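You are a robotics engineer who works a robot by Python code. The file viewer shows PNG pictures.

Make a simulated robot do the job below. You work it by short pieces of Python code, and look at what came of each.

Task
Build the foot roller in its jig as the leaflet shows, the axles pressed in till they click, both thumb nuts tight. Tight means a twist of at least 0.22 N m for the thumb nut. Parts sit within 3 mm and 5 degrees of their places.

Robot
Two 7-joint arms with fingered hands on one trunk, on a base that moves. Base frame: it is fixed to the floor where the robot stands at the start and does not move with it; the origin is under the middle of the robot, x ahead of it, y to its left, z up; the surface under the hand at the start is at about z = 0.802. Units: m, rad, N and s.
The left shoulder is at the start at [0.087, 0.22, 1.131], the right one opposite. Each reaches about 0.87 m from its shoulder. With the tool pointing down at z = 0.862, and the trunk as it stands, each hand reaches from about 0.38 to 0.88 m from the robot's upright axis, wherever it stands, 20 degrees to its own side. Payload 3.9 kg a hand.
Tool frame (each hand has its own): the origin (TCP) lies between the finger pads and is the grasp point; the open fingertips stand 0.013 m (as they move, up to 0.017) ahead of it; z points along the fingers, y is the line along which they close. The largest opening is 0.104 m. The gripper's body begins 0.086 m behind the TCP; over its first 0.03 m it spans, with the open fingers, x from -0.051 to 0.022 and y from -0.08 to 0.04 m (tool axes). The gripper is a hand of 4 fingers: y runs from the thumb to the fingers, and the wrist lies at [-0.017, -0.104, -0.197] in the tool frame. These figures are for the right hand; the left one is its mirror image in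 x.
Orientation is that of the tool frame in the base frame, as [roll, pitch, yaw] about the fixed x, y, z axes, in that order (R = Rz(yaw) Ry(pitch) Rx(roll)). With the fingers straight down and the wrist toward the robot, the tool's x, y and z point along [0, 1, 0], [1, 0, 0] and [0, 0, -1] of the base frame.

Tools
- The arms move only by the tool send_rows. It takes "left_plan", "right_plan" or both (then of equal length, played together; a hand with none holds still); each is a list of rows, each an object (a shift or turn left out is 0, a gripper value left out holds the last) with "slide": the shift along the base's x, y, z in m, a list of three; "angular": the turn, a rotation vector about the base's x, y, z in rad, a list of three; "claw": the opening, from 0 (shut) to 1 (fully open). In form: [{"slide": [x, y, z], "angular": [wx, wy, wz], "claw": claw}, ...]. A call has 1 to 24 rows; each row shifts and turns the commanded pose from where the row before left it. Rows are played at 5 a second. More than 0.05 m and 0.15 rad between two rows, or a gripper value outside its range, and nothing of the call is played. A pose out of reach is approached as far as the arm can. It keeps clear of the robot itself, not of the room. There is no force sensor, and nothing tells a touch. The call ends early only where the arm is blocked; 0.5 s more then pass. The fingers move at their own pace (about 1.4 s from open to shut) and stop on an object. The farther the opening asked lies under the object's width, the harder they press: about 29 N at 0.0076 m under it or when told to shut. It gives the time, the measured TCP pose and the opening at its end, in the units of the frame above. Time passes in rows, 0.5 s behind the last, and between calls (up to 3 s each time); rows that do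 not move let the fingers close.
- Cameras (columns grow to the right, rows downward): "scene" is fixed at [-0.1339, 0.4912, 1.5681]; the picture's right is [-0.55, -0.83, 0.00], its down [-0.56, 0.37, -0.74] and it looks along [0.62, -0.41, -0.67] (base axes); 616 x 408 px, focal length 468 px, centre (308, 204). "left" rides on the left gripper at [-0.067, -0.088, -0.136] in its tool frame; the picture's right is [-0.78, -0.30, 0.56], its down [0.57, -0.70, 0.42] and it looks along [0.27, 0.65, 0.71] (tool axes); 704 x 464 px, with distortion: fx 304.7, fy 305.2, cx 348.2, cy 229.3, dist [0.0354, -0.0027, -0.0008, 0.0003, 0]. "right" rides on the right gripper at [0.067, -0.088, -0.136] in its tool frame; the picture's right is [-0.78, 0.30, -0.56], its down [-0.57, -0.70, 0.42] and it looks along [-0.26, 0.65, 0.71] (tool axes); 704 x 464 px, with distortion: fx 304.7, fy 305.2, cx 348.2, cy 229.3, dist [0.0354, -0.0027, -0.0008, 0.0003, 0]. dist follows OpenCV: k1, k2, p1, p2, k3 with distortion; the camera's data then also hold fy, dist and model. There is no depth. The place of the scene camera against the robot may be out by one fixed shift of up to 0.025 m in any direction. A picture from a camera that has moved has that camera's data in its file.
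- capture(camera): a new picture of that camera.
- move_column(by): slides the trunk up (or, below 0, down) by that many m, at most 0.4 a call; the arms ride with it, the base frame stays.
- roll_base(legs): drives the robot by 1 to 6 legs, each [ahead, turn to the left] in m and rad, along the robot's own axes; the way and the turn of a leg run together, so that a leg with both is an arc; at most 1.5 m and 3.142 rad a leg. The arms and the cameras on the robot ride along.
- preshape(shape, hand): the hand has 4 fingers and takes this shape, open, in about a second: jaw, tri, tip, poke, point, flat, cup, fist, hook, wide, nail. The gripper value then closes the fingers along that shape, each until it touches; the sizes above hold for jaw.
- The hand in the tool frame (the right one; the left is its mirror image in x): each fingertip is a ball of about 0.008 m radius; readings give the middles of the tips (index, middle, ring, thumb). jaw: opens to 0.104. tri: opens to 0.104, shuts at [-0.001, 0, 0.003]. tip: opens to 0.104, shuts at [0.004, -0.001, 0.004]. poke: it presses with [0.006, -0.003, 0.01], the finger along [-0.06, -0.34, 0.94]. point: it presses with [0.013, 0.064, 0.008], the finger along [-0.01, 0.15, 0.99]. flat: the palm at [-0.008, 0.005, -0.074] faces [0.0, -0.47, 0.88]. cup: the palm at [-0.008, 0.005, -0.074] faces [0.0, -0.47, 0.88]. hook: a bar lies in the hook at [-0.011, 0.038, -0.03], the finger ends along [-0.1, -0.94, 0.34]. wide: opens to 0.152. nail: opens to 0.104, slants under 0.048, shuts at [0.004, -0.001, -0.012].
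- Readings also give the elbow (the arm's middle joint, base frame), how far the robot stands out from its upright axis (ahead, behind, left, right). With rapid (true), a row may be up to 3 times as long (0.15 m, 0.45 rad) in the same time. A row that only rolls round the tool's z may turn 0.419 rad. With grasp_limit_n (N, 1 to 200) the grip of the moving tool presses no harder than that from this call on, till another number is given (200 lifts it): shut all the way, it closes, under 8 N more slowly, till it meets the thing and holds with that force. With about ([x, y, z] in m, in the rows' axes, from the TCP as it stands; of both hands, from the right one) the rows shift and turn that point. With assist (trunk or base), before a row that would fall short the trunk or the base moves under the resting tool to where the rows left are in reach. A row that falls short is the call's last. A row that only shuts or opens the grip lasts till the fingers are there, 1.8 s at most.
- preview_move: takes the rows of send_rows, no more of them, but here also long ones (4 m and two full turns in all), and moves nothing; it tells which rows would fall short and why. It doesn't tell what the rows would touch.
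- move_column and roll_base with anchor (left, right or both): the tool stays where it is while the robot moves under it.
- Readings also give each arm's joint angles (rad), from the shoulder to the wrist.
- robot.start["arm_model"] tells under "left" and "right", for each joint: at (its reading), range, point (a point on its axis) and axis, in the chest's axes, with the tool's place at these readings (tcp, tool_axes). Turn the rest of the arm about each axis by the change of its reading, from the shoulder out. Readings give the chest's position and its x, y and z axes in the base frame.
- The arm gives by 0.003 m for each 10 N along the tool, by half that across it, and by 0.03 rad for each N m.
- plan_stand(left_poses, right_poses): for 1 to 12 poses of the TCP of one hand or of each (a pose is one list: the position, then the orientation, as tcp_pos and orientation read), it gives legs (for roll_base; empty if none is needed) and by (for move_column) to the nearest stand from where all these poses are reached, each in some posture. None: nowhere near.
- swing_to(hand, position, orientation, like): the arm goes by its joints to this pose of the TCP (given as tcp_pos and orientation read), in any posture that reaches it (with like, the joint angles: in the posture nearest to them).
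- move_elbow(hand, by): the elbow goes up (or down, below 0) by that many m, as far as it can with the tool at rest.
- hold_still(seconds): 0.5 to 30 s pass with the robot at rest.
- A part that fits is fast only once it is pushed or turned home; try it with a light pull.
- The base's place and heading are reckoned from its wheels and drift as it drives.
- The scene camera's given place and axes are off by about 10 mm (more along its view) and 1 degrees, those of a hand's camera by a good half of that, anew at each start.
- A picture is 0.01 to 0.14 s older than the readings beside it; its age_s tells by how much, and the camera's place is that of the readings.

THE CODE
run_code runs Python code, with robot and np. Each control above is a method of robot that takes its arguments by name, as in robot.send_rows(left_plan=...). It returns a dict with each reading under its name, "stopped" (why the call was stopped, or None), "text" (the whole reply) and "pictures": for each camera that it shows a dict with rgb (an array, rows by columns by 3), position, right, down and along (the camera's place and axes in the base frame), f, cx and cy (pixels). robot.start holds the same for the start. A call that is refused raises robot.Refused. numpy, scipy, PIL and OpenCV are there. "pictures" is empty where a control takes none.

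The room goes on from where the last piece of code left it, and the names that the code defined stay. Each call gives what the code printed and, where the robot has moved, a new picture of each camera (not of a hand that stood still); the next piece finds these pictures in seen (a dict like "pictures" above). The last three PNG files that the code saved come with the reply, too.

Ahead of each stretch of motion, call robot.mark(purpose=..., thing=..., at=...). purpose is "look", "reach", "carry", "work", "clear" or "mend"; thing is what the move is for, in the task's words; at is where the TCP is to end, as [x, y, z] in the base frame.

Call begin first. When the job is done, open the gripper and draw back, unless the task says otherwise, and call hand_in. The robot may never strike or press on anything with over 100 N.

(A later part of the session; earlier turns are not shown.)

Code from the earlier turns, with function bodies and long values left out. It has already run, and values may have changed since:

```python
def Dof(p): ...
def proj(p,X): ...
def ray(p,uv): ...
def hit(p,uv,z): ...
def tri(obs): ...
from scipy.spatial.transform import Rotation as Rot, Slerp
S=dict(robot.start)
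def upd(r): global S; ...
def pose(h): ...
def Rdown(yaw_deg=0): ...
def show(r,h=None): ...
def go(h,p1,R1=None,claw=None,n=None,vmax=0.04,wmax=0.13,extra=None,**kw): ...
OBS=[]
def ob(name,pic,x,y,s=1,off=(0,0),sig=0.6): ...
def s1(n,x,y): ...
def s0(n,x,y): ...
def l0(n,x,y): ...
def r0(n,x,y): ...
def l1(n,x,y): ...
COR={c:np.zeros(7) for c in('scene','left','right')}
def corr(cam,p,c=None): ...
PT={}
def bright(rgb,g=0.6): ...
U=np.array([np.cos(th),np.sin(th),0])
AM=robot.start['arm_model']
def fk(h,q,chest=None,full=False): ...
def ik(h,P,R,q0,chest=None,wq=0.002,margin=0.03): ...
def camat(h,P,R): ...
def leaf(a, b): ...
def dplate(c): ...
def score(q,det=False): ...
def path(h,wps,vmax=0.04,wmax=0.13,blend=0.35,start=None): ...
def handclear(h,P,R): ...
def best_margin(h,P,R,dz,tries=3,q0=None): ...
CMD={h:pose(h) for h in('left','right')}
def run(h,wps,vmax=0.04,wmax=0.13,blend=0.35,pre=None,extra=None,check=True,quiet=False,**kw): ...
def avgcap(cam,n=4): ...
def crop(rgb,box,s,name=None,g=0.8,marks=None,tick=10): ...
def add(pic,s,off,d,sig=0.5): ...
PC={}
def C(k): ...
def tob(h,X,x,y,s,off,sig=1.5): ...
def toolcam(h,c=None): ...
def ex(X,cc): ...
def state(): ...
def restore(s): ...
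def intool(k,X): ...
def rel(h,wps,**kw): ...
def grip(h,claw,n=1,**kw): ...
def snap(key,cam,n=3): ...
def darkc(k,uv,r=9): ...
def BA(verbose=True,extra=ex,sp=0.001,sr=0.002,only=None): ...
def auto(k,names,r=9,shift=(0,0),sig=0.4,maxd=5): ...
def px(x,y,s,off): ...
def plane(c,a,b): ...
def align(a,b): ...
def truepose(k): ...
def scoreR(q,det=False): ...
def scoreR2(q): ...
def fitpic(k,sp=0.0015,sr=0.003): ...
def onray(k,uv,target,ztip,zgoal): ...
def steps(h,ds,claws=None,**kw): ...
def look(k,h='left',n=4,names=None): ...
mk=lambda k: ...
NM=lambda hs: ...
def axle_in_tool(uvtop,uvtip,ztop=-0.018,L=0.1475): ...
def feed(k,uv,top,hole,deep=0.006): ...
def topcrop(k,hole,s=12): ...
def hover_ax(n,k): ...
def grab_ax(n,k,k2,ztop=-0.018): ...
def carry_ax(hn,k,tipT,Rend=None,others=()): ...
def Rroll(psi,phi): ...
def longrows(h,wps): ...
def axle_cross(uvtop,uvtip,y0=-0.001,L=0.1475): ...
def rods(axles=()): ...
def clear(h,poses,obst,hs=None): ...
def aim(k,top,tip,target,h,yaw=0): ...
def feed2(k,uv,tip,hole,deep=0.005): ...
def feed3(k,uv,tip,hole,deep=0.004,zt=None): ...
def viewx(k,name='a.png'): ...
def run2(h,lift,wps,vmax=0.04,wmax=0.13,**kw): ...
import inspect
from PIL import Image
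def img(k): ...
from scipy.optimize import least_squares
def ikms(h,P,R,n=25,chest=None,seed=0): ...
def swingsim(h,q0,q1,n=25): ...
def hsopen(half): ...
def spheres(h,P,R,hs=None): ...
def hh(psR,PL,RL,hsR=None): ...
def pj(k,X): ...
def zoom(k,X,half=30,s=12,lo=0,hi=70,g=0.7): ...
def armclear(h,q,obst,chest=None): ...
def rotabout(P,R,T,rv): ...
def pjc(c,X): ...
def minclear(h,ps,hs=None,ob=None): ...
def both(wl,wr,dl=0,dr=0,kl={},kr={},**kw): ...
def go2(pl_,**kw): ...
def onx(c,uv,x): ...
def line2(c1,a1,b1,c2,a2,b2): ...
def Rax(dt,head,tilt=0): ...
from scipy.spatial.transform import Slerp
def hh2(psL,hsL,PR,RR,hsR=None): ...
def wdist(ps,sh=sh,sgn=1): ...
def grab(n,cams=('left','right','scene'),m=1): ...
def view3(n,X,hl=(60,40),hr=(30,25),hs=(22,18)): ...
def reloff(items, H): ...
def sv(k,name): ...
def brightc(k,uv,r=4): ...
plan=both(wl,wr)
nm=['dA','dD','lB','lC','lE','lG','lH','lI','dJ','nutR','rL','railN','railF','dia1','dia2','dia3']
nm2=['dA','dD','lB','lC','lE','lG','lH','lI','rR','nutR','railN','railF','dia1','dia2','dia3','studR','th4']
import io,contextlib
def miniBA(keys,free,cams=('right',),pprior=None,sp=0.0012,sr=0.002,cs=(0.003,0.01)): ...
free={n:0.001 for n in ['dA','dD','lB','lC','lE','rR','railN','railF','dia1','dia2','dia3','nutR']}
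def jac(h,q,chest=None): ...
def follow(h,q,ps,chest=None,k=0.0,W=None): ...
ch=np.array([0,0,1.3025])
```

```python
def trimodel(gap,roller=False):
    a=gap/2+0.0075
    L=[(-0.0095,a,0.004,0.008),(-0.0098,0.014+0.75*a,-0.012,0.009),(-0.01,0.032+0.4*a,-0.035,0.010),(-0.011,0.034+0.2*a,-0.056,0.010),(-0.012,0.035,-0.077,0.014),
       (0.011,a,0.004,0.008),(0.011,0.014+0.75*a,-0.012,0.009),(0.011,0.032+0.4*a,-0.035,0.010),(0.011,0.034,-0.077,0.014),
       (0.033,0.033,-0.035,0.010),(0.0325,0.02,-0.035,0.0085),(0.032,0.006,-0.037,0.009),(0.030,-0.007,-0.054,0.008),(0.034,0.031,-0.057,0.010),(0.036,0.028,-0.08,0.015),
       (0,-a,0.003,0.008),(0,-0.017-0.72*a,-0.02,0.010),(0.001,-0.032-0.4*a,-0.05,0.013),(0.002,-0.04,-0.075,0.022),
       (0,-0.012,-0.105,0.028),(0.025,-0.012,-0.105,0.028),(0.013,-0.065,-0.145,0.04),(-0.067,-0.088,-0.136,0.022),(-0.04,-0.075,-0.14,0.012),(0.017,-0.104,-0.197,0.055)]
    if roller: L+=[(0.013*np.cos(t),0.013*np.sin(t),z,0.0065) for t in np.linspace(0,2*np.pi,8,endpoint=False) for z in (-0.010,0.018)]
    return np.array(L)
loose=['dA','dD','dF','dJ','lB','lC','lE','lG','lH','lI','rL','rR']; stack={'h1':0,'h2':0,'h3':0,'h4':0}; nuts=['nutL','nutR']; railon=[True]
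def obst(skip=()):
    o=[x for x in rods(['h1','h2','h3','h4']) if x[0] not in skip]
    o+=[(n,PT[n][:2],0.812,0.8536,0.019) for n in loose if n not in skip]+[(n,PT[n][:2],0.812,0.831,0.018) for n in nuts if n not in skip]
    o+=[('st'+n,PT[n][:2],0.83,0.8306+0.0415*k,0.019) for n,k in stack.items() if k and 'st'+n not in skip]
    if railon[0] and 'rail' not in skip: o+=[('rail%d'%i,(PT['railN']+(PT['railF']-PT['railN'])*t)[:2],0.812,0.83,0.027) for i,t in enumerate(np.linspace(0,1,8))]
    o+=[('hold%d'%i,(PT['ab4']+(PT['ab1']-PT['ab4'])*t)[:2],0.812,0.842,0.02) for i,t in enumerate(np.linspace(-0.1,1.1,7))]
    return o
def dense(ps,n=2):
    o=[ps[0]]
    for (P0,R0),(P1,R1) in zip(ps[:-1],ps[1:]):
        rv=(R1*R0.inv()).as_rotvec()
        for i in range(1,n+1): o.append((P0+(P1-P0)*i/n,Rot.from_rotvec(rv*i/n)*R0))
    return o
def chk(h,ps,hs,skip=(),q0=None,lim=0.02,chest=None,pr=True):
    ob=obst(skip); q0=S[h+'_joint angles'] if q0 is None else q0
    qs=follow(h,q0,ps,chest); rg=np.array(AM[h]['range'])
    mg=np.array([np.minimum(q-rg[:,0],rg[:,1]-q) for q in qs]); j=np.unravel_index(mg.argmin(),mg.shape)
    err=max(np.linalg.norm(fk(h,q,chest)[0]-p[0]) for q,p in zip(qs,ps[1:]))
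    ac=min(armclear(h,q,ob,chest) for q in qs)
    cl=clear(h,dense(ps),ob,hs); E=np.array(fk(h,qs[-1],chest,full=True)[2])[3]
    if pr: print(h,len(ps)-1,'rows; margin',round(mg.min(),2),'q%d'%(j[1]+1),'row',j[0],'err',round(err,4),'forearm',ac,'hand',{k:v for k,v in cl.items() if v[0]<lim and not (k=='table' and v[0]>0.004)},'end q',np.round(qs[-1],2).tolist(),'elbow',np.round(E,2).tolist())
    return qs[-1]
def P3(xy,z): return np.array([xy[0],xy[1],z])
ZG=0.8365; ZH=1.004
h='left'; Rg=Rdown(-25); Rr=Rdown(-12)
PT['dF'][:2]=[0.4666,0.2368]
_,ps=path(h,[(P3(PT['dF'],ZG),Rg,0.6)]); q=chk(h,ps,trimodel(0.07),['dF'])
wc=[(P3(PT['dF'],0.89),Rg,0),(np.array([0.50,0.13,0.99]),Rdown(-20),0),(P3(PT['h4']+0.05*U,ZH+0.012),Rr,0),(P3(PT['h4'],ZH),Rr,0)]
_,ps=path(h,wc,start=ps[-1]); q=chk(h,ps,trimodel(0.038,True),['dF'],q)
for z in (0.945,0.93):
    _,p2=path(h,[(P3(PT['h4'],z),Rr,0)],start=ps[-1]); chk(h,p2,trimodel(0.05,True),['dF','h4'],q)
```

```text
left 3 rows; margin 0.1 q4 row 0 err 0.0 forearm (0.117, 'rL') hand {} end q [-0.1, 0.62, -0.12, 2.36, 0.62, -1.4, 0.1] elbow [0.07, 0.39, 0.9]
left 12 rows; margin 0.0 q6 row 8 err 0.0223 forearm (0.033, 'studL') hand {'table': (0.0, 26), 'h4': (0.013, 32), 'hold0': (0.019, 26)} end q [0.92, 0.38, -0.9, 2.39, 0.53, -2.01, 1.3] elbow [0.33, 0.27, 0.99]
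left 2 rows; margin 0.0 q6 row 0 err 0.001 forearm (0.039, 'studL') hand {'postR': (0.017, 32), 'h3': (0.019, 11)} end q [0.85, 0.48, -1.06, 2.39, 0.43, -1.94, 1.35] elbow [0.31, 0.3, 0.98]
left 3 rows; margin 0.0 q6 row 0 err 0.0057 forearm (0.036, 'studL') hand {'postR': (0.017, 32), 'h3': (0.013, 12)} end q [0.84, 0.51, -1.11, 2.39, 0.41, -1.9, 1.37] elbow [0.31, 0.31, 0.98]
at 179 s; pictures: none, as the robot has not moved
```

```python
def elbowmove(h,q,by,chest=None):
    q=np.array(q,float); p0,R0,J,pts=jac(h,q,chest); z0=pts[3][2]; rg=np.array(AM[h]['range'])
    for i in range(400):
        p,R,J,pts=jac(h,q,chest)
        if abs(pts[3][2]-z0-by)<0.003: break
        n=np.linalg.svd(J)[2][-1]; dz=jac(h,q+1e-3*n,chest)[3][3][2]-pts[3][2]
        q2=q+0.02*n*np.sign(dz)*np.sign(z0+by-pts[3][2])
        p,R,J,_=jac(h,q2,chest); q2+=np.linalg.pinv(J)@np.concatenate([p0-p,Rot.from_matrix(R0@R.T).as_rotvec()])
        if (q2<rg[:,0]).any() or (q2>rg[:,1]).any(): break
        q=q2
    return q
for by in (0.1,0.18,0.25):
    q=elbowmove(h,S['left_joint angles'],by); print(by,np.round(q,2))
    _,ps=path(h,[(P3(PT['dF'],ZG),Rg,0.6)]); q=chk(h,ps,trimodel(0.07),['dF'],q)
    _,ps=path(h,wc,start=ps[-1]); q=chk(h,ps,trimodel(0.038,True),['dF'],q)
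    _,p2=path(h,[(P3(PT['h4'],0.93),Rr,0)],start=ps[-1]); q=chk(h,p2,trimodel(0.05,True),['dF','h4'],q)
print('RIGHT')
h='right'
for by in (0,-0.1,-0.2):
  for yg,yr in ((-10,12),(0,20)):
    q=elbowmove(h,S['right_joint angles'],by); print(by,yg,yr,np.round(q,2))
    _,ps=path(h,[(P3(PT['dJ'],ZG),Rdown(yg),0.6)]); q=chk(h,ps,trimodel(0.07),['dJ'],q)
    wr=[(P3(PT['dJ'],0.89),Rdown(yg),0),(np.array([0.50,-0.15,1.0]),Rdown((yg+yr)/2),0),(P3(PT['h1']+0.05*U,ZH+0.012),Rdown(yr),0),(P3(PT['h1'],ZH),Rdown(yr),0)]
    _,ps=path(h,wr,start=ps[-1]); q=chk(h,ps,trimodel(0.038,True),['dJ'],q)
    _,p2=path(h,[(P3(PT['h1'],0.93),Rdown(yr),0)],start=ps[-1]); q=chk(h,p2,trimodel(0.05,True),['dJ','h1'],q)
```

```text
0.1 [-0.02  1.11 -0.09  2.45  0.93 -1.26  0.41]
left 3 rows; margin 0.08 q4 row 0 err 0.0 forearm (0.117, 'studL') hand {} end q [-0.09, 1.05, -0.24, 2.38, 0.76, -1.12, 0.37] elbow [0.08, 0.47, 0.98]
left 12 rows; margin 0.0 q6 row 11 err 0.0032 forearm (0.066, 'studL') hand {'table': (0.0, 26), 'h4': (0.013, 32), 'hold0': (0.019, 26)} end q [1.02, 0.49, -0.95, 2.42, 0.66, -2.01, 1.42] elbow [0.34, 0.29, 1.02]
left 3 rows; margin 0.03 q6 row 0 err 0.0 forearm (0.044, 'studL') hand {'postR': (0.017, 32), 'h3': (0.013, 12)} end q [0.92, 0.57, -1.15, 2.4, 0.48, -1.86, 1.44] elbow [0.32, 0.32, 1.0]
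0.18 [-0.02  1.41 -0.16  2.46  1.01 -1.02  0.55]
left 3 rows; margin 0.07 q4 row 0 err 0.0 forearm (0.117, 'studL') hand {} end q [-0.03, 1.3, -0.36, 2.38, 0.79, -0.94, 0.54] elbow [0.09, 0.5, 1.05]
left 12 rows; margin 0.05 q4 row 2 err 0.0 forearm (0.089, 'studL') hand {'table': (0.0, 26), 'h4': (0.013, 32), 'hold0': (0.019, 26)} end q [1.11, 0.59, -1.0, 2.43, 0.76, -1.94, 1.5] elbow [0.35, 0.31, 1.06]
left 3 rows; margin 0.08 q4 row 0 err 0.0 forearm (0.056, 'studL') hand {'postR': (0.017, 32), 'h3': (0.013, 12)} end q [1.02, 0.63, -1.2, 2.42, 0.55, -1.8, 1.53] elbow [0.33, 0.33, 1.03]
0.25 [ 0.05  1.66 -0.28  2.47  1.05 -0.81  0.67]
left 3 rows; margin 0.06 q4 row 0 err 0.0 forearm (0.117, 'studL') hand {} end q [0.06, 1.47, -0.49, 2.39, 0.79, -0.81, 0.66] elbow [0.11, 0.51, 1.09]
left 12 rows; margin 0.04 q4 row 2 err 0.0 forearm (0.101, 'studL') hand {'table': (0.0, 26), 'h4': (0.013, 32), 'hold0': (0.019, 26)} end q [1.16, 0.63, -1.03, 2.44, 0.81, -1.9, 1.55] elbow [0.35, 0.32, 1.07]
left 3 rows; margin 0.07 q4 row 0 err 0.0 forearm (0.063, 'studL') hand {'postR': (0.017, 32), 'h3': (0.013, 12)} end q [1.07, 0.66, -1.23, 2.42, 0.59, -1.77, 1.57] elbow [0.34, 0.33, 1.05]
RIGHT
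0 -10 12 [ 0.33  2.38 -0.79  2.17 -1.42  0.33 -2.56]
right 4 rows; margin 0.22 q2 row 0 err 0.0 forearm (0.177, 'lG') hand {} end q [0.17, 2.11, -0.68, 2.14, -2.04, 0.41, -2.07] elbow [0.09, -0.48, 1.27]
right 18 rows; margin 0.08 q6 row 17 err 0.0 forearm (0.127, 'studR') hand {'table': (0.0, 26), 'h1': (0.013, 40)} end q [1.31, 0.46, -0.87, 2.1, -2.27, 1.92, -1.79] elbow [0.37, -0.26, 1.1]
right 3 rows; margin 0.11 q6 row 0 err 0.0 forearm (0.095, 'studR') hand {'postL': (0.015, 34), 'h2': (0.004, 11)} end q [1.2, 0.48, -1.02, 2.13, -2.4, 1.81, -1.75] elbow [0.36, -0.27, 1.07]
0 0 20 [ 0.33  2.38 -0.79  2.17 -1.42  0.33 -2.56]
right 4 rows; margin 0.22 q2 row 0 err 0.0 forearm (0.183, 'lG') hand {} end q [0.18, 2.12, -0.77, 2.08, -1.71, 0.24, -2.56] elbow [0.09, -0.48, 1.27]
right 18 rows; margin 0.16 q7 row 1 err 0.0 forearm (0.132, 'studR') hand {'table': (0.0, 26), 'h1': (0.013, 28)} end q [1.29, 0.51, -0.86, 2.12, -2.22, 1.82, -1.92] elbow [0.37, -0.27, 1.1]
right 3 rows; margin 0.22 q6 row 0 err 0.0 forearm (0.098, 'studR') hand {'postL': (0.015, 34), 'h2': (0.007, 11)} end q [1.18, 0.53, -1.01, 2.15, -2.37, 1.71, -1.88] elbow [0.36, -0.29, 1.07]
-0.1 -10 12 [ 1.55  2.24 -1.81  2.2  -1.76  0.7  -2.57]
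right 4 rows; margin 0.32 q4 row 0 err 0.0 forearm (0.177, 'lG') hand {} end q [1.47, 2.07, -1.95, 2.16, -2.09, 0.53, -2.25] elbow [0.06, -0.5, 1.23]
right 18 rows; margin 0.23 q4 row 4 err 0.0 forearm (0.171, 'studR') hand {'table': (0.0, 26), 'h1': (0.013, 40)} end q [2.01, 0.72, -1.45, 2.07, -1.77, 1.34, -1.49] elbow [0.34, -0.26, 1.3]
right 3 rows; margin 0.43 q4 row 1 err 0.0 forearm (0.136, 'studL') hand {'postL': (0.015, 34), 'h2': (0.004, 11)} end q [1.93, 0.61, -1.56, 2.08, -1.95, 1.28, -1.35] elbow [0.36, -0.24, 1.27]
-0.1 0 20 [ 1.55  2.24 -1.81  2.2  -1.76  0.7  -2.57]
right 4 rows; margin 0.32 q7 row 3 err 0.0 forearm (0.183, 'lG') hand {} end q [1.44, 2.09, -1.98, 2.1, -1.83, 0.39, -2.68] elbow [0.05, -0.5, 1.23]
right 18 rows; margin 0.21 q7 row 1 err 0.0 forearm (0.172, 'studR') hand {'table': (0.0, 26), 'h1': (0.013, 28)} end q [2.0, 0.77, -1.46, 2.1, -1.78, 1.23, -1.63] elbow [0.33, -0.28, 1.3]
right 3 rows; margin 0.4 q4 row 1 err 0.0 forearm (0.14, 'studL') hand {'postL': (0.015, 34), 'h2': (0.007, 11)} end q [1.92, 0.66, -1.57, 2.11, -1.97, 1.19, -1.48] elbow [0.35, -0.26, 1.27]
-0.2 -10 12 [ 2.33  2.47 -2.42  2.18 -1.96  1.   -2.71]
right 4 rows; margin 0.0 q3 row 2 err 0.0386 forearm (0.194, 'lG') hand {} end q [2.25, 2.31, -2.57, 2.13, -2.13, 0.71, -2.51] elbow [0.02, -0.5, 1.16]
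right 18 rows; margin 0.02 q3 row 0 err 0.0 forearm (0.171, 'studR') hand {'table': (0.0, 26), 'h1': (0.013, 40)} end q [2.48, 0.67, -1.86, 2.06, -1.5, 0.93, -1.46] elbow [0.26, -0.22, 1.4]
right 3 rows; margin 0.44 q4 row 0 err 0.0 forearm (0.136, 'studL') hand {'postL': (0.015, 34), 'h2': (0.004, 11)} end q [2.42, 0.49, -1.92, 2.06, -1.7, 0.86, -1.22] elbow [0.28, -0.18, 1.38]
-0.2 0 20 [ 2.33  2.47 -2.42  2.18 -1.96  1.   -2.71]
right 4 rows; margin 0.0 q3 row 2 err 0.0386 forearm (0.2, 'lG') hand {} end q [2.22, 2.32, -2.57, 2.07, -1.91, 0.61, -2.86] elbow [0.01, -0.49, 1.16]
right 18 rows; margin 0.02 q3 row 0 err 0.0 forearm (0.172, 'studR') hand {'table': (0.0, 26), 'h1': (0.013, 28)} end q [2.49, 0.71, -1.88, 2.09, -1.52, 0.83, -1.59] elbow [0.26, -0.23, 1.4]
right 3 rows; margin 0.42 q4 row 0 err 0.0 forearm (0.14, 'studL') hand {'postL': (0.015, 34), 'h2': (0.007, 11)} end q [2.42, 0.53, -1.95, 2.09, -1.75, 0.77, -1.31] elbow [0.28, -0.19, 1.38]
at 179 s; pictures: none, as the robot has not moved
```

```python
OFF={'left':np.array([-0.0003,0.0009,0.002]),'right':truepose('r70')[0]-CMD['right'][0]}; print(OFF)
r=robot.move_elbow(hand='left',by=0.22); upd(r); print(r['stopped'],S['left_joint angles'],S['left_elbow'],S['chest position'],np.round((pose('left')[0]-CMD['left'][0])*1000,1))
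def gpos(h,n,R,z=ZG): return P3(PT[n],z)-R.apply([0.0005 if h=='left' else -0.0003,0.0005,0])-OFF[h]
RgL=Rdown(-25); RgR=Rdown(-5)
plan=both([(gpos('left','dF',RgL,0.87),RgL,0.6),(gpos('left','dF',RgL),RgL,0.56)],[(gpos('right','dJ',RgR,0.87),RgR,0.58),(gpos('right','dJ',RgR),RgR,0.56)],kl={'vmax':0.016},kr={'vmax':0.02})
go2(plan)
grab('71a',('left','right'),2)
r=robot.send_rows(left_plan=[{'claw':0.0}],right_plan=[{'claw':0.0}],grasp_limit_n=10); upd(r)
for h in ('left','right'): print(h,S[h+'_opening'],S[h+'_fingertips'])
grab(71,('left','right'),3)
def pair(k1,k2,box,name,s=4):
    a=bright(img(k1))[box[1]:box[3],box[0]:box[2]]; b=bright(img(k2))[box[1]:box[3],box[0]:box[2]]
    Image.fromarray(np.hstack([a,b])).resize((a.shape[1]*2*s,a.shape[0]*s),Image.BICUBIC).save(name)
pair('l71a','l71',(270,200,450,400),'a.png'); pair('r71a','r71',(254,200,434,400),'b.png')
```

```text
{'left': array([-0.0003,  0.0009,  0.002 ]), 'right': array([ 0.0014, -0.0014,  0.0027])}
None [0.003, 1.538, -0.211, 2.464, 1.03, -0.911, 0.611] [0.0999, 0.5129, 1.117] [-0.001, -0.0005, 1.1332] [-0.1  1.4  2.8]
PREVIEW ['every row is in reach', 'left fingertips at the last pose, as now bent (base frame): [[0.514, 0.201, 0.834], [0.523, 0.222, 0.833], [0.472, 0.267, 0.891], [0.411, 0.262, 0.836]]', 'right fingertips at the last pose, as now bent (base frame): [[0.465, -0.386, 0.83], [0.464, -0.407, 0.83], [0.416, -0.422, 0.888], [0.385, -0.389, 0.831]]']
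stopped stopped in row 6 (right hand): the arm was blocked; the commanded pose is now the measured one t 183.0
left [0.4663 0.2365 0.8373] err [0.1 0.8 2.8] [0.002 0.003 0.001] 0.0576 [0.007, 1.396, -0.41, 2.393, 0.798, -0.873, 0.604]
right [ 0.4382 -0.3942  0.8547] err [13.2 -2.  20.9] [ 0.019 -0.063  0.003] 0.0608 [0.206, 2.173, -0.737, 2.128, -1.936, 0.257, -2.208]
left 0.0305 [[-0.0088, 0.0223, 0.0036], [0.0103, 0.0233, 0.0045], [0.0302, -0.0057, -0.0631], [0.0001, -0.0258, 0.0032]]
right 0.0 [[0.0063, 0.0036, 0.0041], [-0.011, 0.0021, 0.0028], [-0.0298, -0.0067, -0.0555], [0.0007, -0.0075, 0.0029]]
at 186 s; pictures: scene, right, left, a.png, b.png
```

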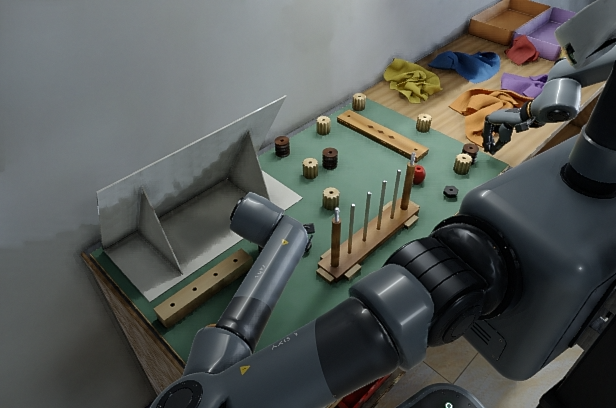

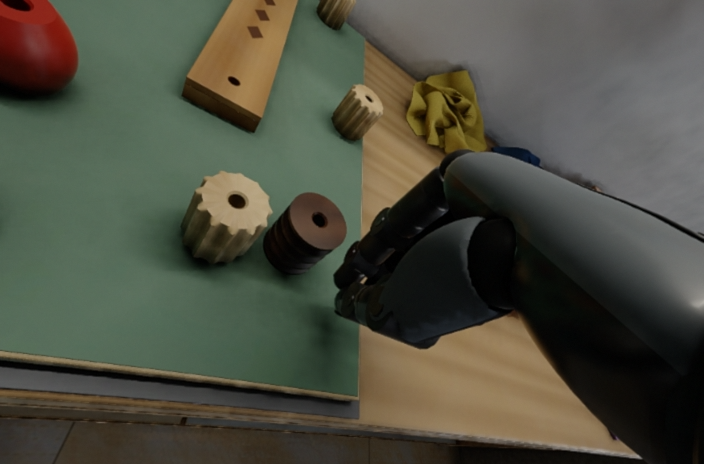

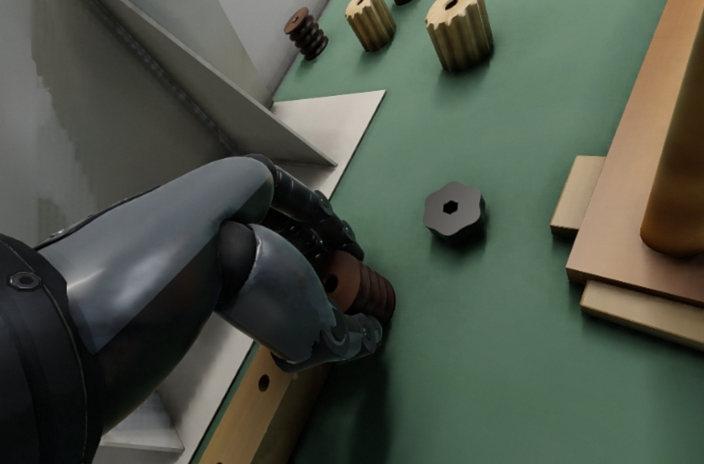

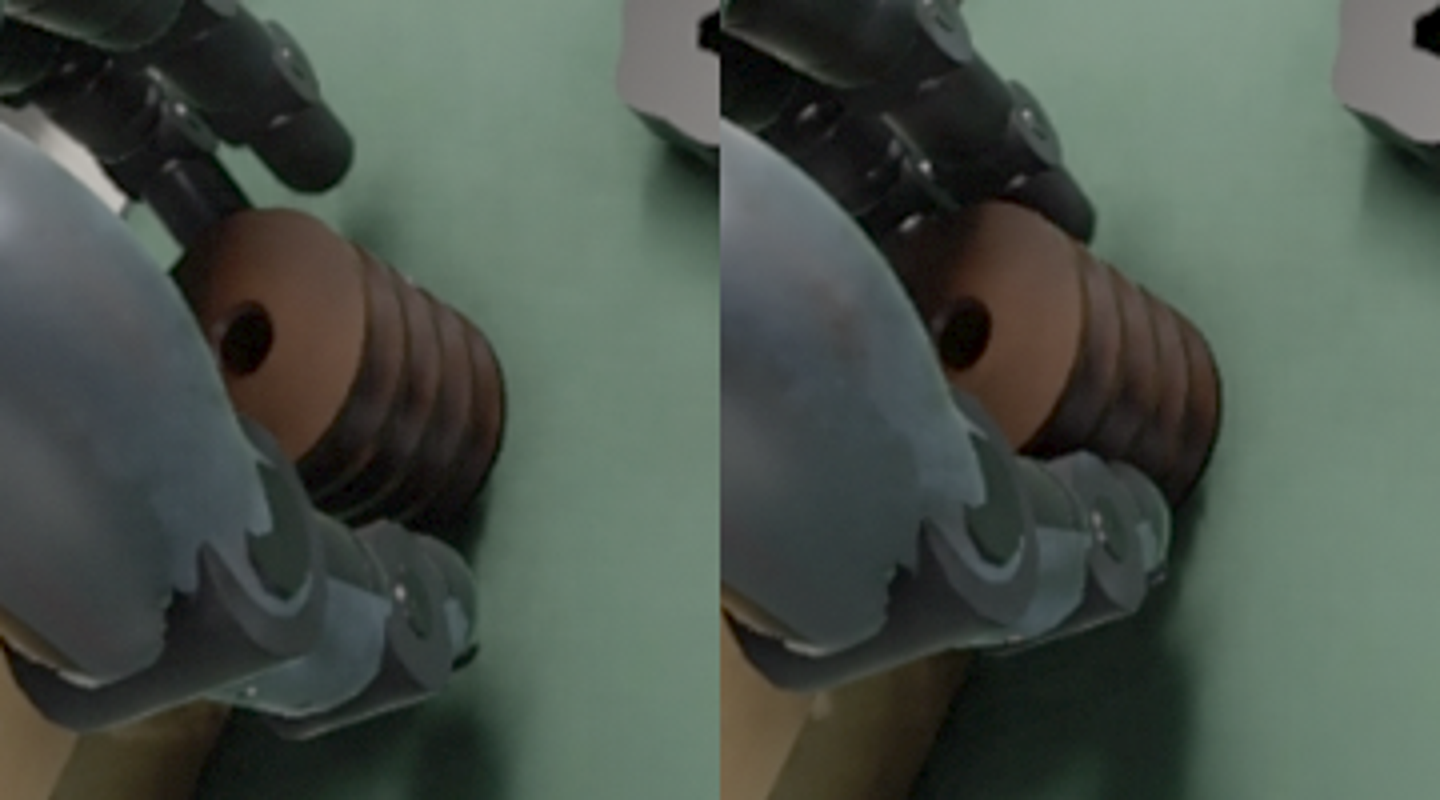

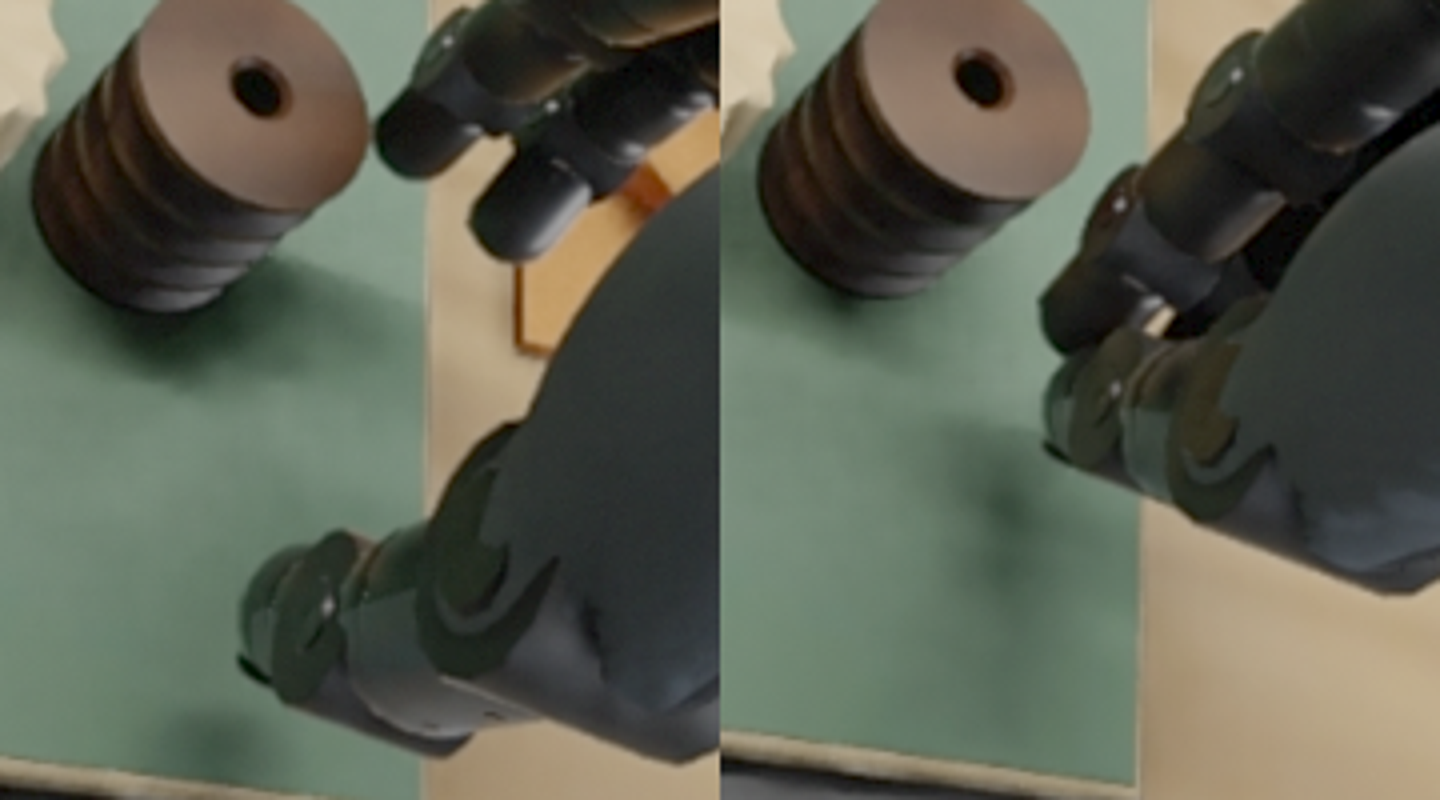

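```python
for r_ in plan[1]: print({k:(np.round(v,4).tolist()) for k,v in r_.items()})
print([np.round(p[0],4).tolist() for p in plan[3]])
print(S['text'])
auto('r71',['railN','lI','dia3','dia2'],r=8,sig=0.5,maxd=10); auto('r71',['lG'],r=12,sig=0.5,maxd=25); 
crop(img('r71a'),(0,0,704,464),2,'a.png',g=0.7,marks=pj('r71a',[PT[n] for n in ['dJ','lG','lI','railN']]+[P3(PT['dJ'],0.812)]))
crop(img('r70'),(200,200,420,420),5,'b.png',g=0.7,marks=pj('r70',[PT['dJ'],P3(PT['dJ'],0.812)]))
snap('s71','scene',3)
crop(img('s71'),(416,0,616,200),5,'c.png',g=0.7,marks=pj('s71',[PT[n] for n in ['dJ','lG','lI','railN']]))
```

```text
{'slide': [-0.0007, 0.0007, -0.0086], 'angular': [-0.0, -0.0, 0.0142], 'claw': 0.58}
{'slide': [-0.0013, 0.0013, -0.0172], 'angular': [-0.0, -0.0, 0.0285], 'claw': 0.58}
{'slide': [-0.0013, 0.0012, -0.0172], 'angular': [-0.0, -0.0, 0.0285], 'claw': 0.58}
{'slide': [-0.0007, 0.0007, -0.0172], 'angular': [-0.0, -0.0, 0.0161], 'claw': 0.56}
{'slide': [-0.0001, 0.0001, -0.0173], 'angular': [0.0, 0.0, 0.0], 'claw': 0.56}
{'slide': [0.0, 0.0, -0.0087], 'angular': [0.0, 0.0, 0.0], 'claw': 0.56}
[[0.4292, -0.3962, 0.92], [0.4285, -0.3956, 0.9114], [0.4271, -0.3942, 0.8942], [0.4259, -0.393, 0.877], [0.4251, -0.3923, 0.8597], [0.425, -0.3922, 0.8424], [0.425, -0.3922, 0.8338]]
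clock: 185.7
left_tcp_pos: [0.4662, 0.2372, 0.8376]
left_orientation: [-3.139, -0.005, 1.133]
left_opening: 0.0305
left_shape: tri
left_fingertips: [[-0.0088, 0.0223, 0.0036], [0.0103, 0.0233, 0.0045], [0.0302, -0.0057, -0.0631], [0.0001, -0.0258, 0.0032]]
left_joint angles: [0.009, 1.393, -0.415, 2.391, 0.794, -0.873, 0.604]
left_elbow: [0.0977, 0.5067, 1.0723]
right_tcp_pos: [0.4356, -0.3945, 0.8571]
right_orientation: [3.085, -0.019, 1.484]
right_opening: 0.0
right_shape: tri
right_fingertips: [[0.0063, 0.0036, 0.0041], [-0.011, 0.0021, 0.0028], [-0.0298, -0.0067, -0.0555], [0.0007, -0.0075, 0.0029]]
right_joint angles: [0.201, 2.171, -0.73, 2.124, -1.918, 0.264, -2.227]
right_elbow: [0.081, -0.4707, 1.2841]
left joints allow a turn about the tool's z of: [3.665, -1.396]
right joints allow a turn about the tool's z of: [5.061, 0.0]
trunk travel left (down, up): [-0.588, 0.352]
robot x, y, heading: [0.0011, -0.0002, 0.001]
stands out: [0.53, 0.235, 0.579, 0.541]
chest position: [-0.0, 0.0004, 1.1337]
chest axes: [[1.0, -0.0015, -0.0001], [0.0015, 1.0, 0.0], [0.0001, 0.0, 1.0]]
railN [233.5  80.7] [-2.3  0.9] 73
lI [368.6  98.4] [-1.7  0.8] 24
dia3 [254.4  31.6] [-2.   0.5] 127
dia2 [261.8  14.7] [-1.8  0.8] 105
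lG [236.6 200.8] [-4.  2.] 207
at 186 s; pictures: a.png, b.png, c.png
```

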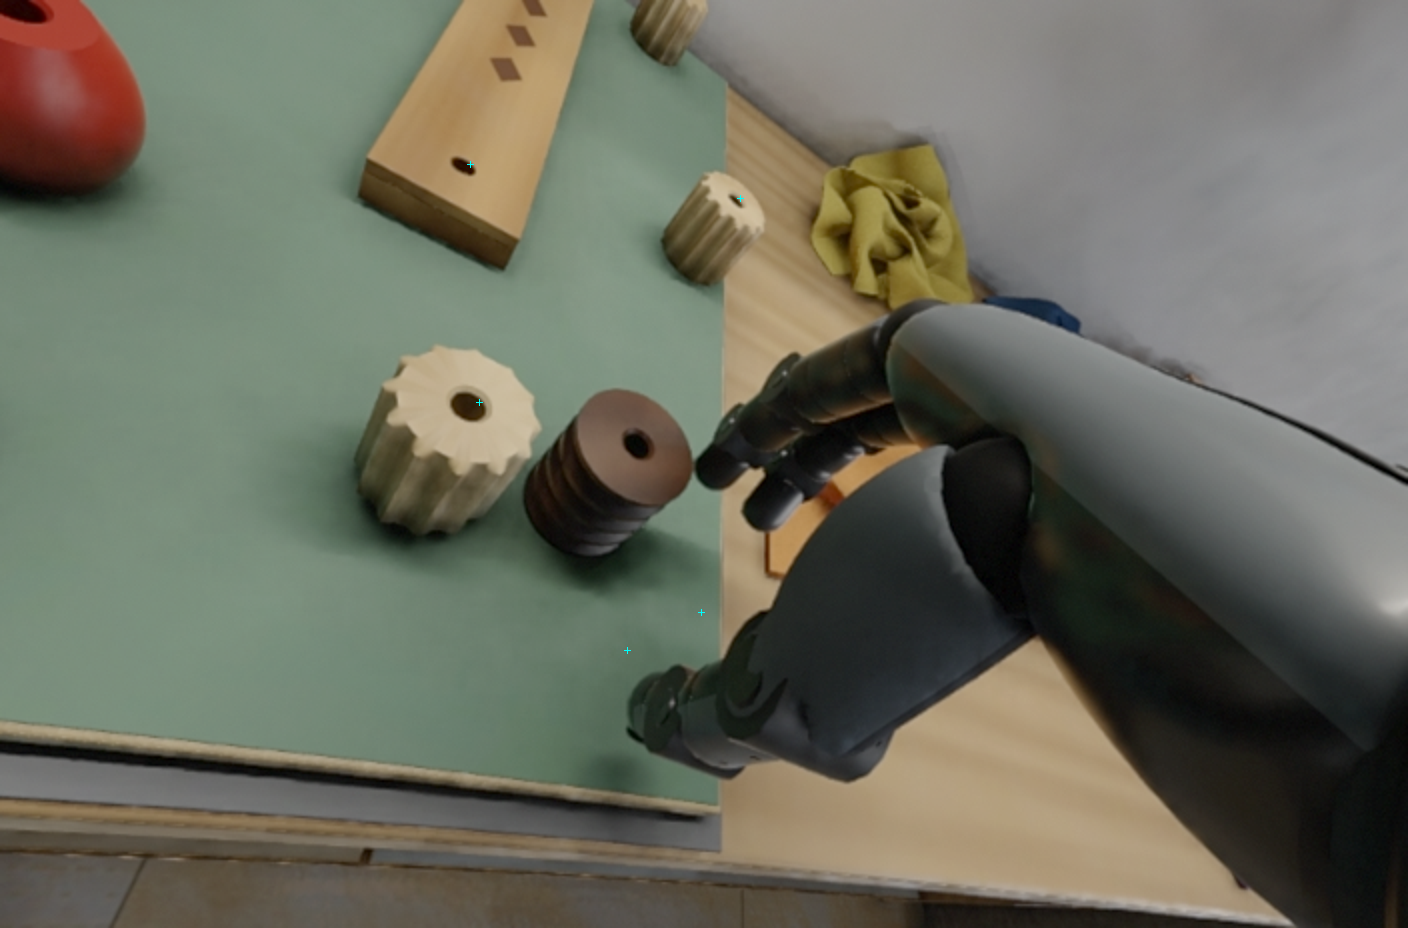

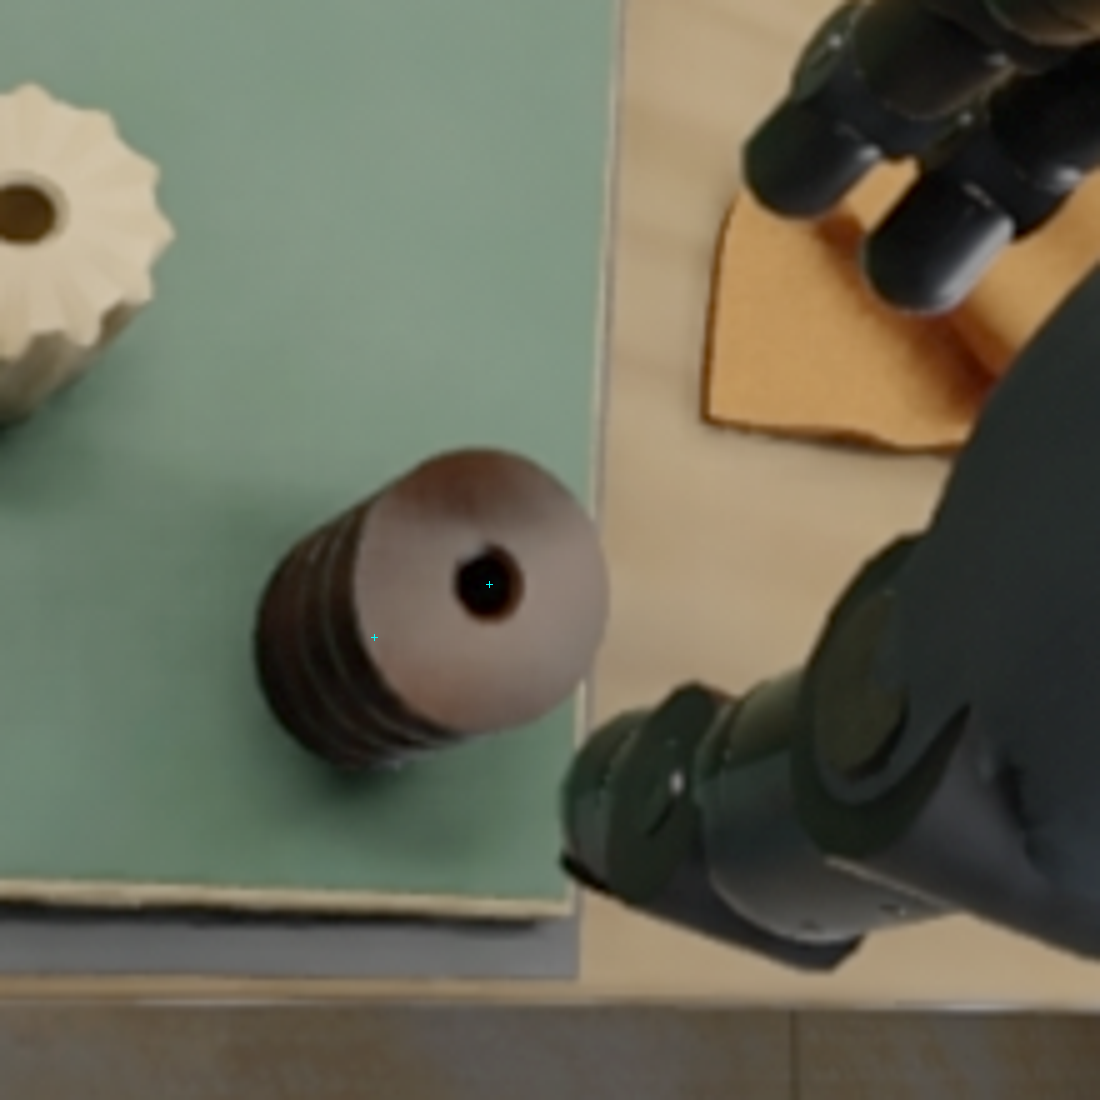

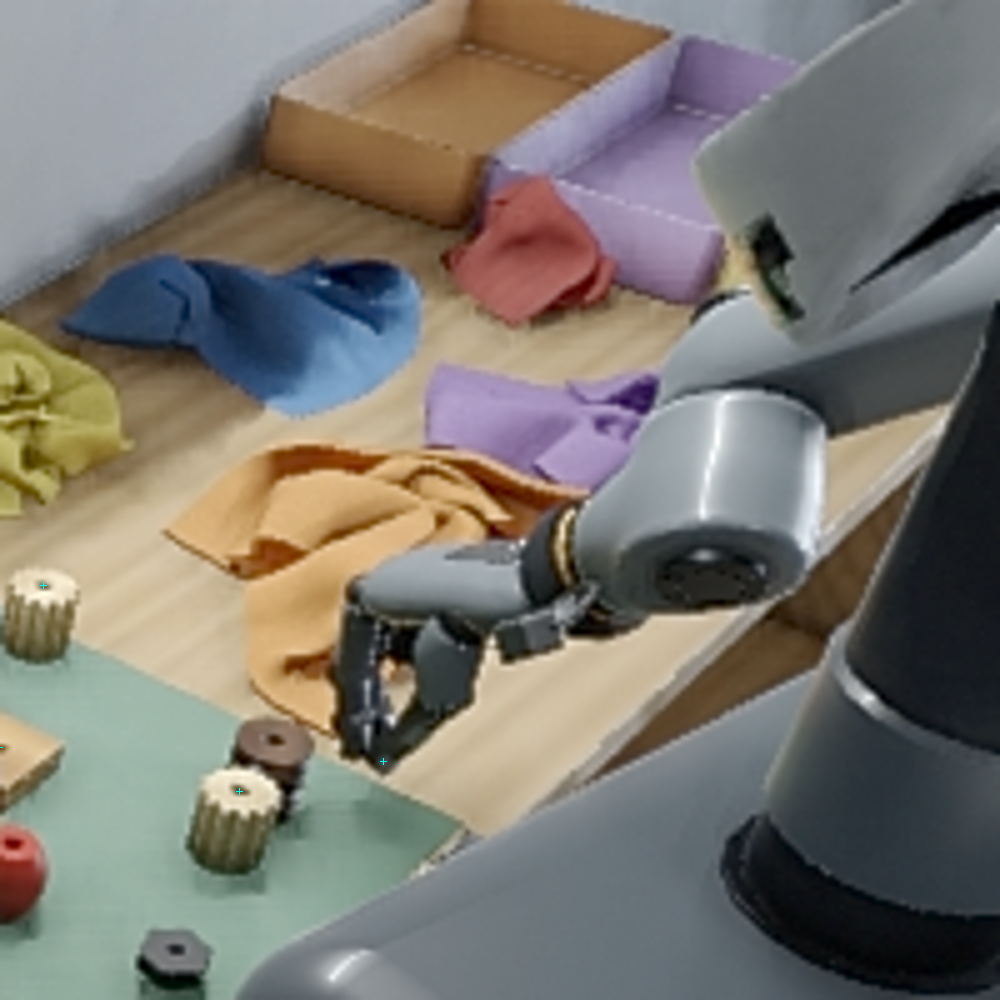

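```python
def smin(h,q,chest=None):
    J=jac(h,np.array(q,float),chest)[2].copy(); J[:3]/=0.3
    return round(float(np.linalg.svd(J)[1][-1]),3)
q70=[0.326,2.375,-0.791,2.173,-1.419,0.326,-2.564]
print('start',smin('right',q70),'now',smin('right',S['right_joint angles']),'left',smin('left',S['left_joint angles']),'home',smin('right',AM['right']['at']))
for q in follow('right',q70,plan[3]): print(np.round(q,2),smin('right',q))
fitpic('r71',sp=0.003,sr=0.005)
uv=darkc('r71',np.array([319,219]),10)[0]; X=hit(C('r71'),uv,0.8535); print('dJ new',X,X-PT['dJ'])
print(tri([(C('r71'),uv),(C('s71'),px(274,740,5,(416,0)))]))
print('lG',hit(C('r71'),darkc('r71',np.array([236,201]),12)[0],0.8535),PT['lG'])
print('cloth corner',hit(C('r70'),np.array([342,285]),0.808),hit(C('r70'),np.array([346,240]),0.808),'mat corner',hit(C('r70'),np.array([314,380]),0.812))
for by in (-0.05,-0.1,-0.15,-0.2):
    q=elbowmove('right',S['right_joint angles'],by); print(by,np.round(q,2),smin('right',q),np.round(jac('right',q)[3][3],2))
for m,q in ikms('right',P3(X,0.90),Rdown(-5),n=25)[:8]: print(round(m,2),np.round(q,2),smin('right',q),np.round(jac('right',q)[3][3],2))
```

```text
start 0.129 now 0.103 left 0.301 home 0.351
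[ 0.3   2.36 -0.78  2.17 -1.47  0.31 -2.53] 0.119
[ 0.25  2.31 -0.76  2.16 -1.55  0.29 -2.49] 0.108
[ 0.22  2.26 -0.74  2.14 -1.65  0.28 -2.44] 0.104
[ 0.19  2.21 -0.73  2.13 -1.76  0.29 -2.37] 0.109
[ 0.19  2.14 -0.73  2.12 -1.89  0.32 -2.28] 0.122
[ 0.19  2.11 -0.73  2.12 -1.95  0.33 -2.24] 0.127
fit r71 [ 1.9 -1.1  0.6 -0.1 -0.2 -0.9] res [-0.2  0.   0.1  0.1  0.   0.2 -0.  -0.2  0.1 -0.1]
dJ new [ 0.4705 -0.3607  0.8535] [ 0.0435  0.0332 -0.    ]
(array([ 0.469 , -0.3603,  0.8547]), [array([-0.2,  0.3]), array([-0. , -0.1])])
lG [ 0.4497 -0.3153  0.8535] [ 0.4496 -0.3153  0.8537]
cloth corner [ 0.4906 -0.45    0.808 ] [ 0.5435 -0.4433  0.808 ] mat corner [ 0.399  -0.4402  0.812 ]
-0.05 [ 1.32  2.11 -1.8   2.14 -1.94  0.41 -2.45] 0.153 [ 0.05 -0.49  1.24]
-0.1 [ 2.05  2.25 -2.46  2.12 -1.98  0.56 -2.62] 0.199 [ 0.02 -0.5   1.19]
-0.15 [ 2.18  2.32 -2.56  2.11 -2.    0.62 -2.68] 0.218 [ 0.01 -0.49  1.16]
-0.2 [ 2.18  2.32 -2.56  2.11 -2.    0.62 -2.68] 0.218 [ 0.01 -0.49  1.16]
0.46 [-0.49  1.66  0.36  2.03 -1.86  0.85 -2.54] 0.206 [ 0.06 -0.51  1.17]
0.44 [ 0.2   2.08 -0.51  2.07 -1.68  0.53 -2.43] 0.184 [ 0.09 -0.48  1.27]
0.41 [ 0.75  2.02 -1.03  2.11 -1.75  0.61 -2.45] 0.223 [ 0.08 -0.49  1.25]
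0.18 [ 2.16 -0.16  2.39  2.11 -1.05 -1.09 -1.59] 0.384 [ 0.32 -0.07  1.26]
0.17 [-0.02  0.46  0.19  2.34  0.44 -1.68  0.25] 0.464 [ 0.09 -0.36  0.88]
0.11 [ 0.17  2.16 -0.66  2.4   0.78 -0.49  1.42] 0.157 [ 0.09 -0.47  1.28]
0.09 [ 0.07  0.28  0.6   2.18 -2.67  1.75  2.92] 0.501 [ 0.12 -0.32  0.86]
0.09 [-0.22  2.48 -0.45  2.29  0.22 -0.18  2.16] 0.248 [ 0.12 -0.41  1.35]
at 186 s; pictures: none, as the robot has not moved
```

```python
PT['dJ']=np.array([0.4702,-0.3606,0.8535])
CMD['right']=pose('right')
def chk(h,ps,hs,skip=(),q0=None,lim=0.02,chest=None,pr=True,full=False):
    ob=obst(skip); q0=S[h+'_joint angles'] if q0 is None else q0
    qs=follow(h,q0,ps,chest); rg=np.array(AM[h]['range'])
    mg=np.array([np.minimum(q-rg[:,0],rg[:,1]-q) for q in qs]); j=np.unravel_index(mg.argmin(),mg.shape)
    err=max(np.linalg.norm(fk(h,q,chest)[0]-p[0]) for q,p in zip(qs,ps[1:]))
    ac=min(armclear(h,q,ob,chest) for q in qs); sg=min(smin(h,q,chest) for q in qs)
    cl=clear(h,dense(ps),ob,hs); E=np.array(fk(h,qs[-1],chest,full=True)[2])[3]
    cl={k:v for k,v in cl.items() if v[0]<lim and not (k=='table' and v[0]>-0.002)}
    if pr: print(h[0],len(ps)-1,'rows mg',round(mg.min(),2),'q%d'%(j[1]+1),'@',j[0],'err',round(err,3),'sig',sg,'fore',ac,cl,np.round(qs[-1],2).tolist(),'E',np.round(E,2).tolist())
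    return (qs[-1],mg.min(),sg,ac[0],err) if full else qs[-1]
def yawof(R): y=R.as_matrix()[:,1]; return np.degrees(np.arctan2(y[1],y[0]))
def carry_wps(src,Rg,dst,Rr,zh=ZH):
    a=P3(src,ZG); b=P3(dst,zh); sl=Slerp([0,1],Rot.concatenate([Rg,Rr]))
    pre=P3(dst+0.055*U,zh+0.012); d=np.linalg.norm((pre-a)[:2])
    up=a+np.array([0,0,0.055])+0.1*(pre-a)*np.array([1,1,0])
    mid=a+0.55*(pre-a); mid[2]=0.985
    du=(mid-PT['h1'])@U
    if du<0.10: mid=mid+U*(0.10-du)
    return [(up,sl(0.05),0),(mid,sl(0.6),0),(pre,sl(0.97),0),(b,Rr,0)]
def back_wps(P,R,nxt,Rg,claw=0.6):
    sl=Slerp([0,1],Rot.concatenate([R,Rg])); up=P3(P+0.004*U,0.992); hov=P3(nxt,0.885)
    mid=up+0.5*(hov-up); mid[2]=0.985
    du=(mid-PT['h1'])@U
    if du<0.10: mid=mid+U*(0.10-du)
    return [(up,R,claw),(P3(P+0.05*U,1.008),sl(0.1),claw),(mid,sl(0.6),claw),(hov,Rg,claw)]
def simseq(h,q,seq,pr=True):
    global loose
    l0=list(loose); P=None; worst=[9,9,9,0]
    def acc(o):
        worst[0]=min(worst[0],o[1]); worst[1]=min(worst[1],o[2]); worst[2]=min(worst[2],o[3]); worst[3]=max(worst[3],o[4]); return o[0]
    for n,Rg,t,Rr in seq:
        if pr: print('--',n,t)
        if P is None: st=(P3(PT[n],0.90),Rg); w=[]
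        else: st=(P,R); w=back_wps(P,R,PT[n],Rg)
        _,ps=path(h,w+[(P3(PT[n],ZG),Rg,0.6)],start=st); q=acc(chk(h,ps,trimodel(0.06),[n]+([tp] if P is not None else []),q,pr=pr,full=True,lim=0.012))
        loose.remove(n)
        _,ps=path(h,carry_wps(PT[n],Rg,PT[t],Rr)+[(P3(PT[t],0.945),Rr,0)],start=ps[-1]); q=acc(chk(h,ps,trimodel(0.04,True),[t],q,pr=pr,full=True,lim=0.012))
        P,R=ps[-1]; tp=t
    loose=l0; return np.round(worst,3)
def Rt_(yaw,tilt): return Rot.from_rotvec(-np.radians(tilt)*np.array([-np.sin(np.radians(yaw)),np.cos(np.radians(yaw)),0]))*Rdown(yaw)
seq=[('dJ',Rdown(-30),'h1',Rdown(20)),('lG',Rdown(-30),'h3',Rdown(20)),('lE',Rdown(12),'h2',Rdown(20)),('lI',Rdown(-20),'h1',Rdown(20)),('rR',Rdown(-20),'h2',Rdown(20)),('lC',Rdown(0),'h4',Rdown(22)),('dD',Rdown(0),'h1',Rdown(20)),('lB',Rdown(-5),'h2',Rdown(20)),('dA',Rdown(0),'h4',Rdown(22))]
sols=ikms('right',P3(PT['dJ'],0.90),Rdown(-30),n=40)
for m,q in sols:
    print(np.round(q,2),smin('right',q),np.round(jac('right',q)[3][3],2),'-> margin,sigma,forearm,err',simseq('right',q,seq,pr=False))
```

```text
[-0.07  1.75 -0.01  2.12 -2.07  1.14 -1.9 ] 0.116 [ 0.1  -0.51  1.18] -> margin,sigma,forearm,err [ 0.139  0.094 -0.005  0.   ]
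[ 1.87  1.9  -2.07  2.17 -2.1   1.   -1.8 ] 0.342 [ 0.11 -0.49  1.24] -> margin,sigma,forearm,err [0.153 0.083 0.032 0.   ]
[ 0.15  0.02  0.17  2.27 -0.24 -1.8   0.26] 0.446 [ 0.14 -0.23  0.85] -> margin,sigma,forearm,err [ 0.     0.116 -0.044  0.03 ]
[-0.68  1.92  0.31  2.39  0.8  -1.03  1.7 ] 0.24 [ 0.09 -0.5   1.22] -> margin,sigma,forearm,err [0.    0.162 0.052 0.444]
[-0.12  1.11 -0.05  2.39  0.52 -1.55  1.18] 0.357 [ 0.07 -0.48  1.  ] -> margin,sigma,forearm,err [ 0.     0.147 -0.014  0.043]
[-0.2   2.08 -0.2   2.42  0.81 -0.91  1.8 ] 0.075 [ 0.1  -0.48  1.26] -> margin,sigma,forearm,err [0.    0.103 0.052 0.444]
[ 1.63  1.94 -2.08  2.47  0.67 -1.03  1.7 ] 0.335 [ 0.1  -0.5   1.23] -> margin,sigma,forearm,err [0.    0.135 0.032 0.106]
[ 2.31 -0.22  2.56  2.14 -1.14 -0.7  -1.13] 0.252 [ 0.29 -0.04  1.28] -> margin,sigma,forearm,err [0.    0.088 0.033 0.458]
at 186 s; pictures: none, as the robot has not moved
```

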